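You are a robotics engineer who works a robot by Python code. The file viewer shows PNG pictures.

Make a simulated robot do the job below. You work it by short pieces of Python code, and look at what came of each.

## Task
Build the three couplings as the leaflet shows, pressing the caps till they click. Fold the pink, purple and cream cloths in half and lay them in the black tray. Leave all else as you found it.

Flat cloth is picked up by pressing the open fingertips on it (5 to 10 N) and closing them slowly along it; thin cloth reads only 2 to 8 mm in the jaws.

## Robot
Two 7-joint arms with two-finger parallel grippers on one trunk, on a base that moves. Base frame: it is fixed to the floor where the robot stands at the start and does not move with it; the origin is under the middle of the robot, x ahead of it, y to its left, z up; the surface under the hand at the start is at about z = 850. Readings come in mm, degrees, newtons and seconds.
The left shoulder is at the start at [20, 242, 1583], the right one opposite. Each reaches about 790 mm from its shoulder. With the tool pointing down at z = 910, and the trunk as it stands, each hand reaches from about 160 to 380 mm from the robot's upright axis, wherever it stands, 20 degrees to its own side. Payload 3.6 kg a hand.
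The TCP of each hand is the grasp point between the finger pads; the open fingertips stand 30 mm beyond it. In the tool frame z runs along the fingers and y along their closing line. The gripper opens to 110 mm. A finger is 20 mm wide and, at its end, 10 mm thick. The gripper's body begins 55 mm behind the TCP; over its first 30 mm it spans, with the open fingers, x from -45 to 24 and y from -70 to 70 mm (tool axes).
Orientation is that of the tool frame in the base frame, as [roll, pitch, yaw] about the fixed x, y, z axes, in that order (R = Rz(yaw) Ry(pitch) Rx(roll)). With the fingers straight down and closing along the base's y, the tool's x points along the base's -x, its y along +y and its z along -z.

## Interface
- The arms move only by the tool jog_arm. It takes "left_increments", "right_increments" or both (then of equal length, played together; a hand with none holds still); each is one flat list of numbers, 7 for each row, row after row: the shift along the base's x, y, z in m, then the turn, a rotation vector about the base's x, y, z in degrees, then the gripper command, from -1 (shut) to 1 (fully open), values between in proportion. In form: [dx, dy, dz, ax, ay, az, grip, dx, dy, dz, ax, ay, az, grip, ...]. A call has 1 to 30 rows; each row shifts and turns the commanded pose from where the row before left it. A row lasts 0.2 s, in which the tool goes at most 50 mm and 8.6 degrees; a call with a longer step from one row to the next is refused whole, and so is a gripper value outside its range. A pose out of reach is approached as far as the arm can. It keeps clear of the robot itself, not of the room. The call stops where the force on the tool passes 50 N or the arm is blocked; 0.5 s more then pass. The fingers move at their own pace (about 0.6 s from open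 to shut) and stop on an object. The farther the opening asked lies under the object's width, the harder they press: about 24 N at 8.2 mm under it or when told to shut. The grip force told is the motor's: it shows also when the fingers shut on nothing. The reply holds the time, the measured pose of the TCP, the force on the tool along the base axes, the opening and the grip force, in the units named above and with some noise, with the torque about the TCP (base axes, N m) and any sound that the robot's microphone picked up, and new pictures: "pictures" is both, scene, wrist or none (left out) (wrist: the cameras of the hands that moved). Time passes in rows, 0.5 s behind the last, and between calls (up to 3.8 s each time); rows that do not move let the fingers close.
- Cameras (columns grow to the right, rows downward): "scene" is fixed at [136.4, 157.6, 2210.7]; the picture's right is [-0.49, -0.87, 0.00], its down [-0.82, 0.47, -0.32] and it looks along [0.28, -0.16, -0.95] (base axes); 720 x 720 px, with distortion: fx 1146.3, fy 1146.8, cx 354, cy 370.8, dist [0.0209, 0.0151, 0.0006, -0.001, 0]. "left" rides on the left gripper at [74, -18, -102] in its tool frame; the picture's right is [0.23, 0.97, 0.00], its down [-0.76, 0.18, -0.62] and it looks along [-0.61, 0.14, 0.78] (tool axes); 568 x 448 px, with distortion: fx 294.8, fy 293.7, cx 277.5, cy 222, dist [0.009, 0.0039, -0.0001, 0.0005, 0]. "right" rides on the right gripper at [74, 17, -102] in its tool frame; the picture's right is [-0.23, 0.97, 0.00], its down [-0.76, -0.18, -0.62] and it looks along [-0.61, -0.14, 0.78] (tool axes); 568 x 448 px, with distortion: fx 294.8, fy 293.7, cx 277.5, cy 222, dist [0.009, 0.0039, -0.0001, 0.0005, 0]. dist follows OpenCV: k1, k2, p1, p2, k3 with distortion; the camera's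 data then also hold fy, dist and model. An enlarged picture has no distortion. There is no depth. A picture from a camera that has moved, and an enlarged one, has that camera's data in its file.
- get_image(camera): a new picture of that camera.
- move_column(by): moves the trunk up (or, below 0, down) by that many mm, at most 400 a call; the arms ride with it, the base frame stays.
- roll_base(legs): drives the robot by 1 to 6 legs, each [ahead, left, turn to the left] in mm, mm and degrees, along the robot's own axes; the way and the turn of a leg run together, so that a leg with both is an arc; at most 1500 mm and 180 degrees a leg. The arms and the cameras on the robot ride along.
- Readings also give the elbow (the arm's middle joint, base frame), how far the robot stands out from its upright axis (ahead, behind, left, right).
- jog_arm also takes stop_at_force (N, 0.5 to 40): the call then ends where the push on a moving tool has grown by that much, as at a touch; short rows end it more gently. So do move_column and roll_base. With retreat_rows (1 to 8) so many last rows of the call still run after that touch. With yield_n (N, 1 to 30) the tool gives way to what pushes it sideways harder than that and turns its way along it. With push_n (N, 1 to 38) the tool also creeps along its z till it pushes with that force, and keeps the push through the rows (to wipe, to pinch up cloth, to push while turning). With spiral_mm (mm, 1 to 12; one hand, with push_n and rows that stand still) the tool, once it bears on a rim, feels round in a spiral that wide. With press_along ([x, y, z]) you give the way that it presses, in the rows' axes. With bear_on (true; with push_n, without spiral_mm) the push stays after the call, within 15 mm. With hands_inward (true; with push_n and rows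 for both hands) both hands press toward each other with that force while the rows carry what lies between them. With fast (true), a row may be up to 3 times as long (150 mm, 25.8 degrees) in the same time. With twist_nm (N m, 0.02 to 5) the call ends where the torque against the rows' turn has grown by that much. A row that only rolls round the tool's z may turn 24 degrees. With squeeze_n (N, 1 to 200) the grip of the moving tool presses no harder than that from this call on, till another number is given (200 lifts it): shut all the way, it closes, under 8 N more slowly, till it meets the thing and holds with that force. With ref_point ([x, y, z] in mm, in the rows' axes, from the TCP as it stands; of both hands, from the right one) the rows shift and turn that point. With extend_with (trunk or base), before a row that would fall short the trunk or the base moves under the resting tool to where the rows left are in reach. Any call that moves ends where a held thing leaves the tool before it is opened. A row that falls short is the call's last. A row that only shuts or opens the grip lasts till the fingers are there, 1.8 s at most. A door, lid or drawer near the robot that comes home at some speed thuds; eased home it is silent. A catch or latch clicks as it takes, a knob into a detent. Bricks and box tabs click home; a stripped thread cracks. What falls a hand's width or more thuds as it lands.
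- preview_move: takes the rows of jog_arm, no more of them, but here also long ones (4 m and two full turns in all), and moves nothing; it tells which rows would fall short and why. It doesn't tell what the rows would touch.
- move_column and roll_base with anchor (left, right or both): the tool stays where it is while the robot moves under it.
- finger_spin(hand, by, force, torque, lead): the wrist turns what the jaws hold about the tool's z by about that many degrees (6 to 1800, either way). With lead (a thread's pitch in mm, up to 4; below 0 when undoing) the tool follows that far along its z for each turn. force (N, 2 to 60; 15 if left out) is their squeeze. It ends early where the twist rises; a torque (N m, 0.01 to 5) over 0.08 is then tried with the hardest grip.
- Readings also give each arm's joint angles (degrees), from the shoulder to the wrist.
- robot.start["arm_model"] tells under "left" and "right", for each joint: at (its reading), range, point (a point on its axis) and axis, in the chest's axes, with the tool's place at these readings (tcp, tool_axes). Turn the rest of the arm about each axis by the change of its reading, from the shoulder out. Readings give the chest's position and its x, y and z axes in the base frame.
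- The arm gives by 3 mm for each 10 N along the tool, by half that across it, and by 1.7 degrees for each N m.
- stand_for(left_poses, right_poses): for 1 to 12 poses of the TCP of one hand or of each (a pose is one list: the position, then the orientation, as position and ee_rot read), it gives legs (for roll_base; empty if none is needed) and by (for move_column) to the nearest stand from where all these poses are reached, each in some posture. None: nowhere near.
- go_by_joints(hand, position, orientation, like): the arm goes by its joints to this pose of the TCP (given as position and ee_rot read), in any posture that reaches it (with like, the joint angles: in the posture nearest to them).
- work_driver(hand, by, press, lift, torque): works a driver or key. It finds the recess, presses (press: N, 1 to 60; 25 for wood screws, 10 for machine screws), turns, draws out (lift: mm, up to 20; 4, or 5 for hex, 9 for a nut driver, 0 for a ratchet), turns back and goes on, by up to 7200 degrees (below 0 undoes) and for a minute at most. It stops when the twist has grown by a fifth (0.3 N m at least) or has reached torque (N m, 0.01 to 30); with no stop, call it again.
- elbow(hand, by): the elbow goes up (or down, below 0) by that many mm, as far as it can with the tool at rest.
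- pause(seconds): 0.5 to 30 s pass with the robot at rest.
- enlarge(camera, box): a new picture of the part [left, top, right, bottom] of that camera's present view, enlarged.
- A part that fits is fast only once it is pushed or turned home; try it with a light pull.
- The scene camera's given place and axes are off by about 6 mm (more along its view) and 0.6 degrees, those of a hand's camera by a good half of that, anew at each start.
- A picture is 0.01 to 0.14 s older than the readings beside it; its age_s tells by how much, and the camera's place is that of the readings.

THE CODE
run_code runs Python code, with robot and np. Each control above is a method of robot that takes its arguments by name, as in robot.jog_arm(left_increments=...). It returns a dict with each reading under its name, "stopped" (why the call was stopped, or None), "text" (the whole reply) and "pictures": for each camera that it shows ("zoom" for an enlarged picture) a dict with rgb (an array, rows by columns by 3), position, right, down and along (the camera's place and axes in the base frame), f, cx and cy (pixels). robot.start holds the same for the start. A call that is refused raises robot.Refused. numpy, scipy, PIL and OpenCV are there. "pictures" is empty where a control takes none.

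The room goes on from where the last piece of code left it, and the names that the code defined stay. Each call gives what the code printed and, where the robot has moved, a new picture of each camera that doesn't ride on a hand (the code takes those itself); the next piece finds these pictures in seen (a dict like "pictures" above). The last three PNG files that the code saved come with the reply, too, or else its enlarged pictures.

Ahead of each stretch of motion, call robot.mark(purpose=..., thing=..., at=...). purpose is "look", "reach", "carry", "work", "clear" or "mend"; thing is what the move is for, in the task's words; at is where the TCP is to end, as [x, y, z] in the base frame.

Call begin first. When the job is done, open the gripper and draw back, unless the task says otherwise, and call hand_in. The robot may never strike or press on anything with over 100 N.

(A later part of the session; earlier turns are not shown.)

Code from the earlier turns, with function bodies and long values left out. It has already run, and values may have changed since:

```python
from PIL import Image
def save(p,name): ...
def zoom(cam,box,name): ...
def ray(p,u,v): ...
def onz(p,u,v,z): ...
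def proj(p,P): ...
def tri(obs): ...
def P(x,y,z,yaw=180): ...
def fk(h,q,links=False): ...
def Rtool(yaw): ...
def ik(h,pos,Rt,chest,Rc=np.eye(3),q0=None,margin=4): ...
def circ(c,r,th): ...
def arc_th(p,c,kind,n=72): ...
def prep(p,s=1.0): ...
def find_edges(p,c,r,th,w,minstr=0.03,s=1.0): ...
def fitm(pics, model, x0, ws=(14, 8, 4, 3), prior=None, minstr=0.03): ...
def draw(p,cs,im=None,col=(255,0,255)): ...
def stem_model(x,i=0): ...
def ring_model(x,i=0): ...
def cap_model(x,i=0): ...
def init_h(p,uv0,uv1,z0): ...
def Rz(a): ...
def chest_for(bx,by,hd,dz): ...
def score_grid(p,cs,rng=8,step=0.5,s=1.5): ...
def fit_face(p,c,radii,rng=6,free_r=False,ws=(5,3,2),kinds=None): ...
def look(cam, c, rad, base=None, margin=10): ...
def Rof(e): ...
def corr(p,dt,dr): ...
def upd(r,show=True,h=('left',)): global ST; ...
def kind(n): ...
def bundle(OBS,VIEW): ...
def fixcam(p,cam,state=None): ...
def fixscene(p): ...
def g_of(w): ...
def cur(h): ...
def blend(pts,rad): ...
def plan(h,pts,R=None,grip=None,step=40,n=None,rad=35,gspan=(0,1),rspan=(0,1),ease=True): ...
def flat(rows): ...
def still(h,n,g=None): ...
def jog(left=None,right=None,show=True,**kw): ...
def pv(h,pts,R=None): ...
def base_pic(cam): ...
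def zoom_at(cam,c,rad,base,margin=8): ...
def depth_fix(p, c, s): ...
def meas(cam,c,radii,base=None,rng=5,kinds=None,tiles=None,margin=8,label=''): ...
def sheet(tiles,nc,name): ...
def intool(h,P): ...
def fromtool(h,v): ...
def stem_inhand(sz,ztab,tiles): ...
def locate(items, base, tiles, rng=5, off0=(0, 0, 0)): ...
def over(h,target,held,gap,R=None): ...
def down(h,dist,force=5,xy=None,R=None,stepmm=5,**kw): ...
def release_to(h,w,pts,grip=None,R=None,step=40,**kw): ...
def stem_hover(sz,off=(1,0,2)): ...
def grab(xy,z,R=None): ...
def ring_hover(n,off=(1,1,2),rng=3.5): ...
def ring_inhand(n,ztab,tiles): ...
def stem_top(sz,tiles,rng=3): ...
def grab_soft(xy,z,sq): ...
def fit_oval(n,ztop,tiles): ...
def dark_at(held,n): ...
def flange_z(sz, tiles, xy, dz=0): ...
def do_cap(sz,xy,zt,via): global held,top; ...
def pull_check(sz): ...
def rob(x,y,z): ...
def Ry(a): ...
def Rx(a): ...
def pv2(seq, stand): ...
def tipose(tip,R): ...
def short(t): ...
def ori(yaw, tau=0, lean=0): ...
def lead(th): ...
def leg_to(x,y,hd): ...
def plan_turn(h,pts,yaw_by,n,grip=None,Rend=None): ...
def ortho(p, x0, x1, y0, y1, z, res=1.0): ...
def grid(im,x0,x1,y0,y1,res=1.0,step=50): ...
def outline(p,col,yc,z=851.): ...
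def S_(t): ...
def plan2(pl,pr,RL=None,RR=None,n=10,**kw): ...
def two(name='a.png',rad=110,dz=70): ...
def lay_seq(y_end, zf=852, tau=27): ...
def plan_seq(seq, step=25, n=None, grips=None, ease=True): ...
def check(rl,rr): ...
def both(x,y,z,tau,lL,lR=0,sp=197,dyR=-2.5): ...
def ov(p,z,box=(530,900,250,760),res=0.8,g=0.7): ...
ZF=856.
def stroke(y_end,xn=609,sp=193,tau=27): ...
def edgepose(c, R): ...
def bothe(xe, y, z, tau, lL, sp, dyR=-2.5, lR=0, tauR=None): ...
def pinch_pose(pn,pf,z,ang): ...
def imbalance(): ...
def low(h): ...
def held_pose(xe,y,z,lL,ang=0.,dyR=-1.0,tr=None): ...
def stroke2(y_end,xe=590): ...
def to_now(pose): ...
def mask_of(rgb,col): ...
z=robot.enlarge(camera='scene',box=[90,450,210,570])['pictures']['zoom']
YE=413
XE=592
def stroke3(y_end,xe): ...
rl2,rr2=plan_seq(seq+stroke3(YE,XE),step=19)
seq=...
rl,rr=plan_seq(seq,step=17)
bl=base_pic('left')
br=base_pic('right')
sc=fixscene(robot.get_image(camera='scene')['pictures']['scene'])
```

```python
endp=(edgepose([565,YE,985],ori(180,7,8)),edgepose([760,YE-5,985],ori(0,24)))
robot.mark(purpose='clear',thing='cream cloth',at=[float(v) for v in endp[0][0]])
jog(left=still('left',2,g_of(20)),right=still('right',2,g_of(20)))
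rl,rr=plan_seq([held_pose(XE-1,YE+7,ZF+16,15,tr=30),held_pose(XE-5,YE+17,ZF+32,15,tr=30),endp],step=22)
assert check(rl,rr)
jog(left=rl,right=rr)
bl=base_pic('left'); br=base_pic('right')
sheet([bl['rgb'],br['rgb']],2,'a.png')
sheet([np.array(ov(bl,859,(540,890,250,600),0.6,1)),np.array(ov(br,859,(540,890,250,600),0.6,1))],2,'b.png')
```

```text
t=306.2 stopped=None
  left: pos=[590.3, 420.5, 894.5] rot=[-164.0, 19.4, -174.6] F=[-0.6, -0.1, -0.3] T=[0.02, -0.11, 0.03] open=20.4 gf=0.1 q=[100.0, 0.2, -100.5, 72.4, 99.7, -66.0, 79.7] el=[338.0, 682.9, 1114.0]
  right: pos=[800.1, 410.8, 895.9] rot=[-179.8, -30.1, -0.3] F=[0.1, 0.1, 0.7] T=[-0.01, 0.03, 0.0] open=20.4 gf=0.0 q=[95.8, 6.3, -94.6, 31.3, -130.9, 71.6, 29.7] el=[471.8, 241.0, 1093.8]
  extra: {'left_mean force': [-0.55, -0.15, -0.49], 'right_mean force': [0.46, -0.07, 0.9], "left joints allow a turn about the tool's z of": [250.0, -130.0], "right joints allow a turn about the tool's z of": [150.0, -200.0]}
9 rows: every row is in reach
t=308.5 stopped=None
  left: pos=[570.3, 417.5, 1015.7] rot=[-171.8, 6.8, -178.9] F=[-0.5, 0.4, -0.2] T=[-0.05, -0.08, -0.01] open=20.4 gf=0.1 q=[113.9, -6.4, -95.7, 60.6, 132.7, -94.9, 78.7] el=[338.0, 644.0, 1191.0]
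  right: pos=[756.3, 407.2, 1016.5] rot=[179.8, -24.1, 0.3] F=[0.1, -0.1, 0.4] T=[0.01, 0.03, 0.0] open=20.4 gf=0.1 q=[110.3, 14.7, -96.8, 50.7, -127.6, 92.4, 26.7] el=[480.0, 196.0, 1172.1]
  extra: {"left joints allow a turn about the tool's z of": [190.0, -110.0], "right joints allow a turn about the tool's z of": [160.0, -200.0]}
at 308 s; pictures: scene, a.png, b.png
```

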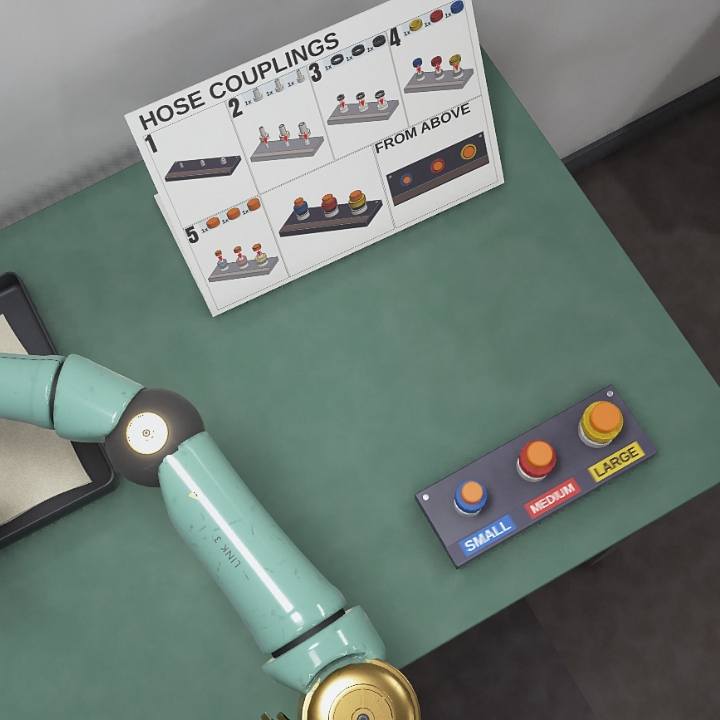

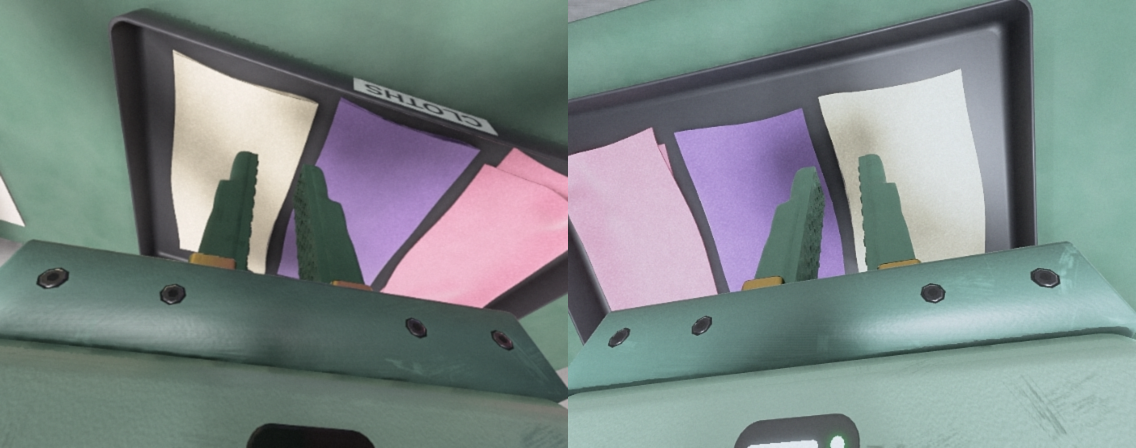

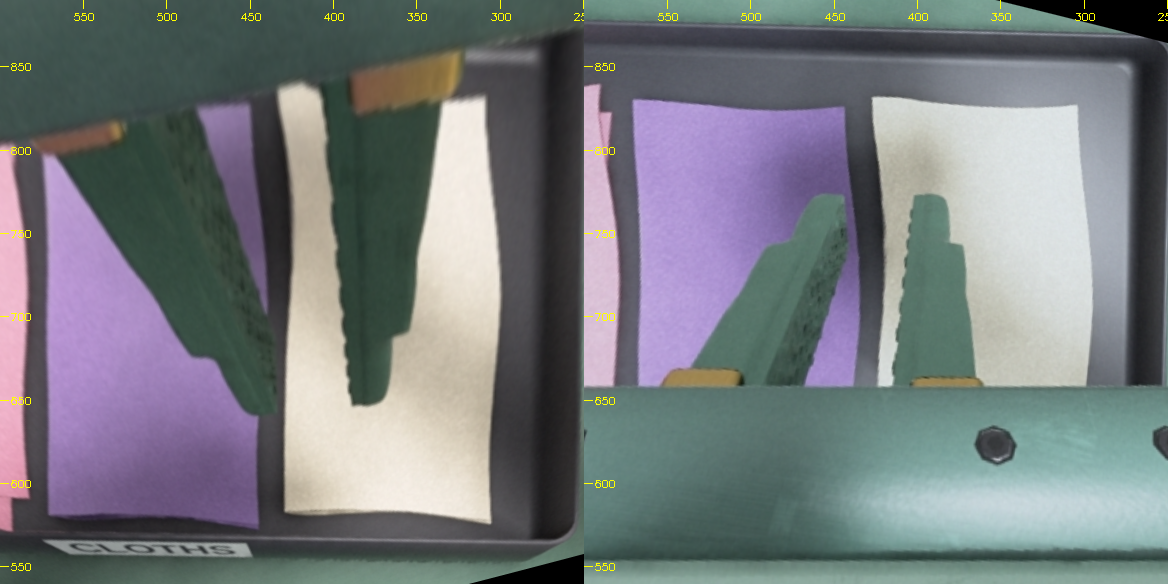

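```python
endp=(edgepose([400,530,1060],ori(180,10,0)),edgepose([590,400,1070],ori(0,16)))
robot.mark(purpose='clear',thing='black tray',at=[float(v) for v in endp[0][0]])
rl,rr=plan_seq([endp],step=32,grips=1.0)
assert check(rl,rr)
jog(left=rl,right=rr)
bl=base_pic('left'); br=base_pic('right')
sheet([bl['rgb'],br['rgb']],2,'a.png')
sheet([np.array(ov(bl,859,(540,890,250,760),0.8,1)),np.array(ov(br,859,(540,890,250,760),0.8,1))],2,'b.png')
z=robot.enlarge(camera='scene',box=[400,350,680,600])['pictures']['zoom']; Image.fromarray(z['rgb']).save('c.png')
```

```text
9 rows: every row is in reach
t=310.8 stopped=None
  left: pos=[404.4, 529.4, 1091.5] rot=[179.8, 10.2, 179.9] F=[-0.4, -0.1, -0.1] T=[0.02, -0.05, 0.01] open=109.8 gf=0.0 q=[135.3, 24.1, -98.3, 113.4, 140.1, -96.5, 99.0] el=[241.1, 787.0, 1290.1]
  right: pos=[590.8, 400.4, 1101.6] rot=[180.0, -15.8, 0.1] F=[0.6, 0.1, 0.0] T=[0.0, 0.07, 0.0] open=109.8 gf=0.1 q=[124.8, 26.9, -94.8, 90.2, -122.3, 113.6, 41.6] el=[463.0, 123.0, 1241.0]
  extra: {"left joints allow a turn about the tool's z of": [320.0, -110.0], "right joints allow a turn about the tool's z of": [150.0, -220.0]}
at 311 s; pictures: scene, a.png, b.png, c.png
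```

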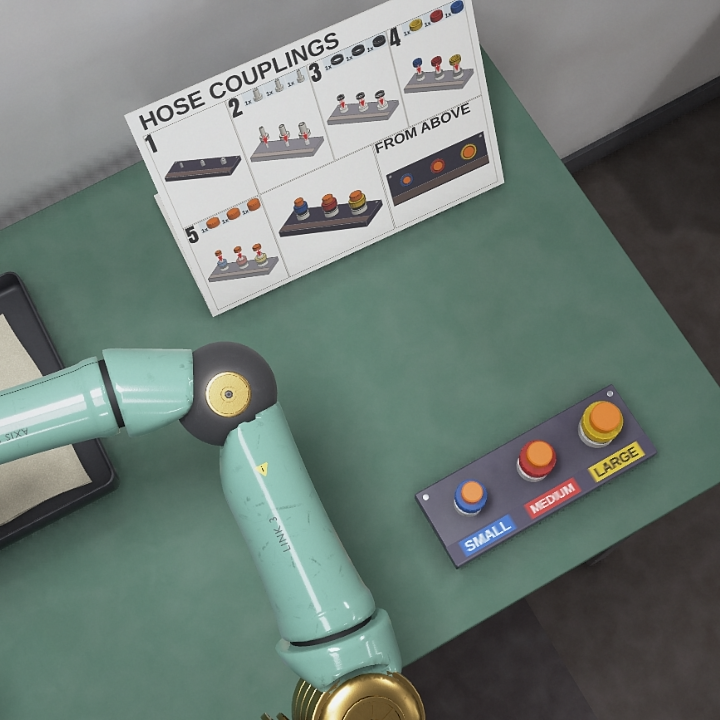

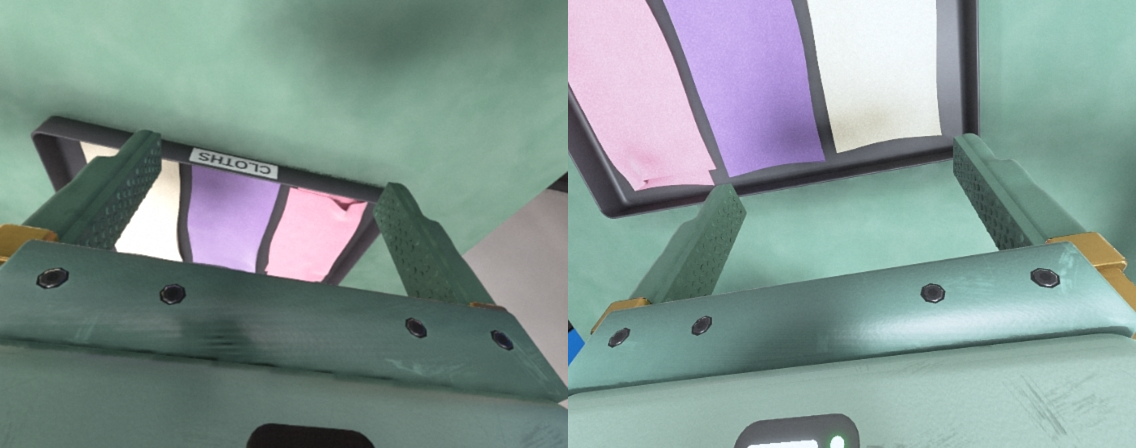

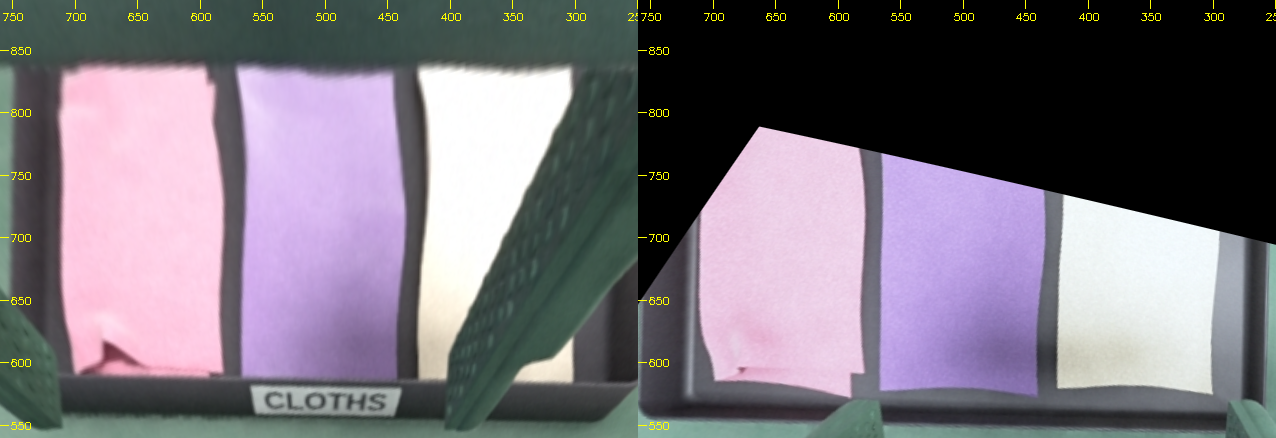

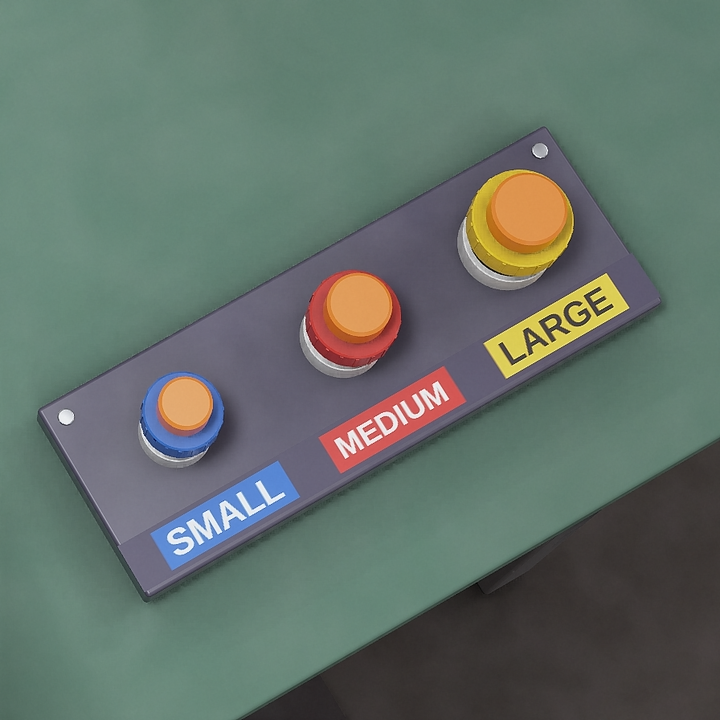

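Request:
hand_in()

```text
Handed in.
```

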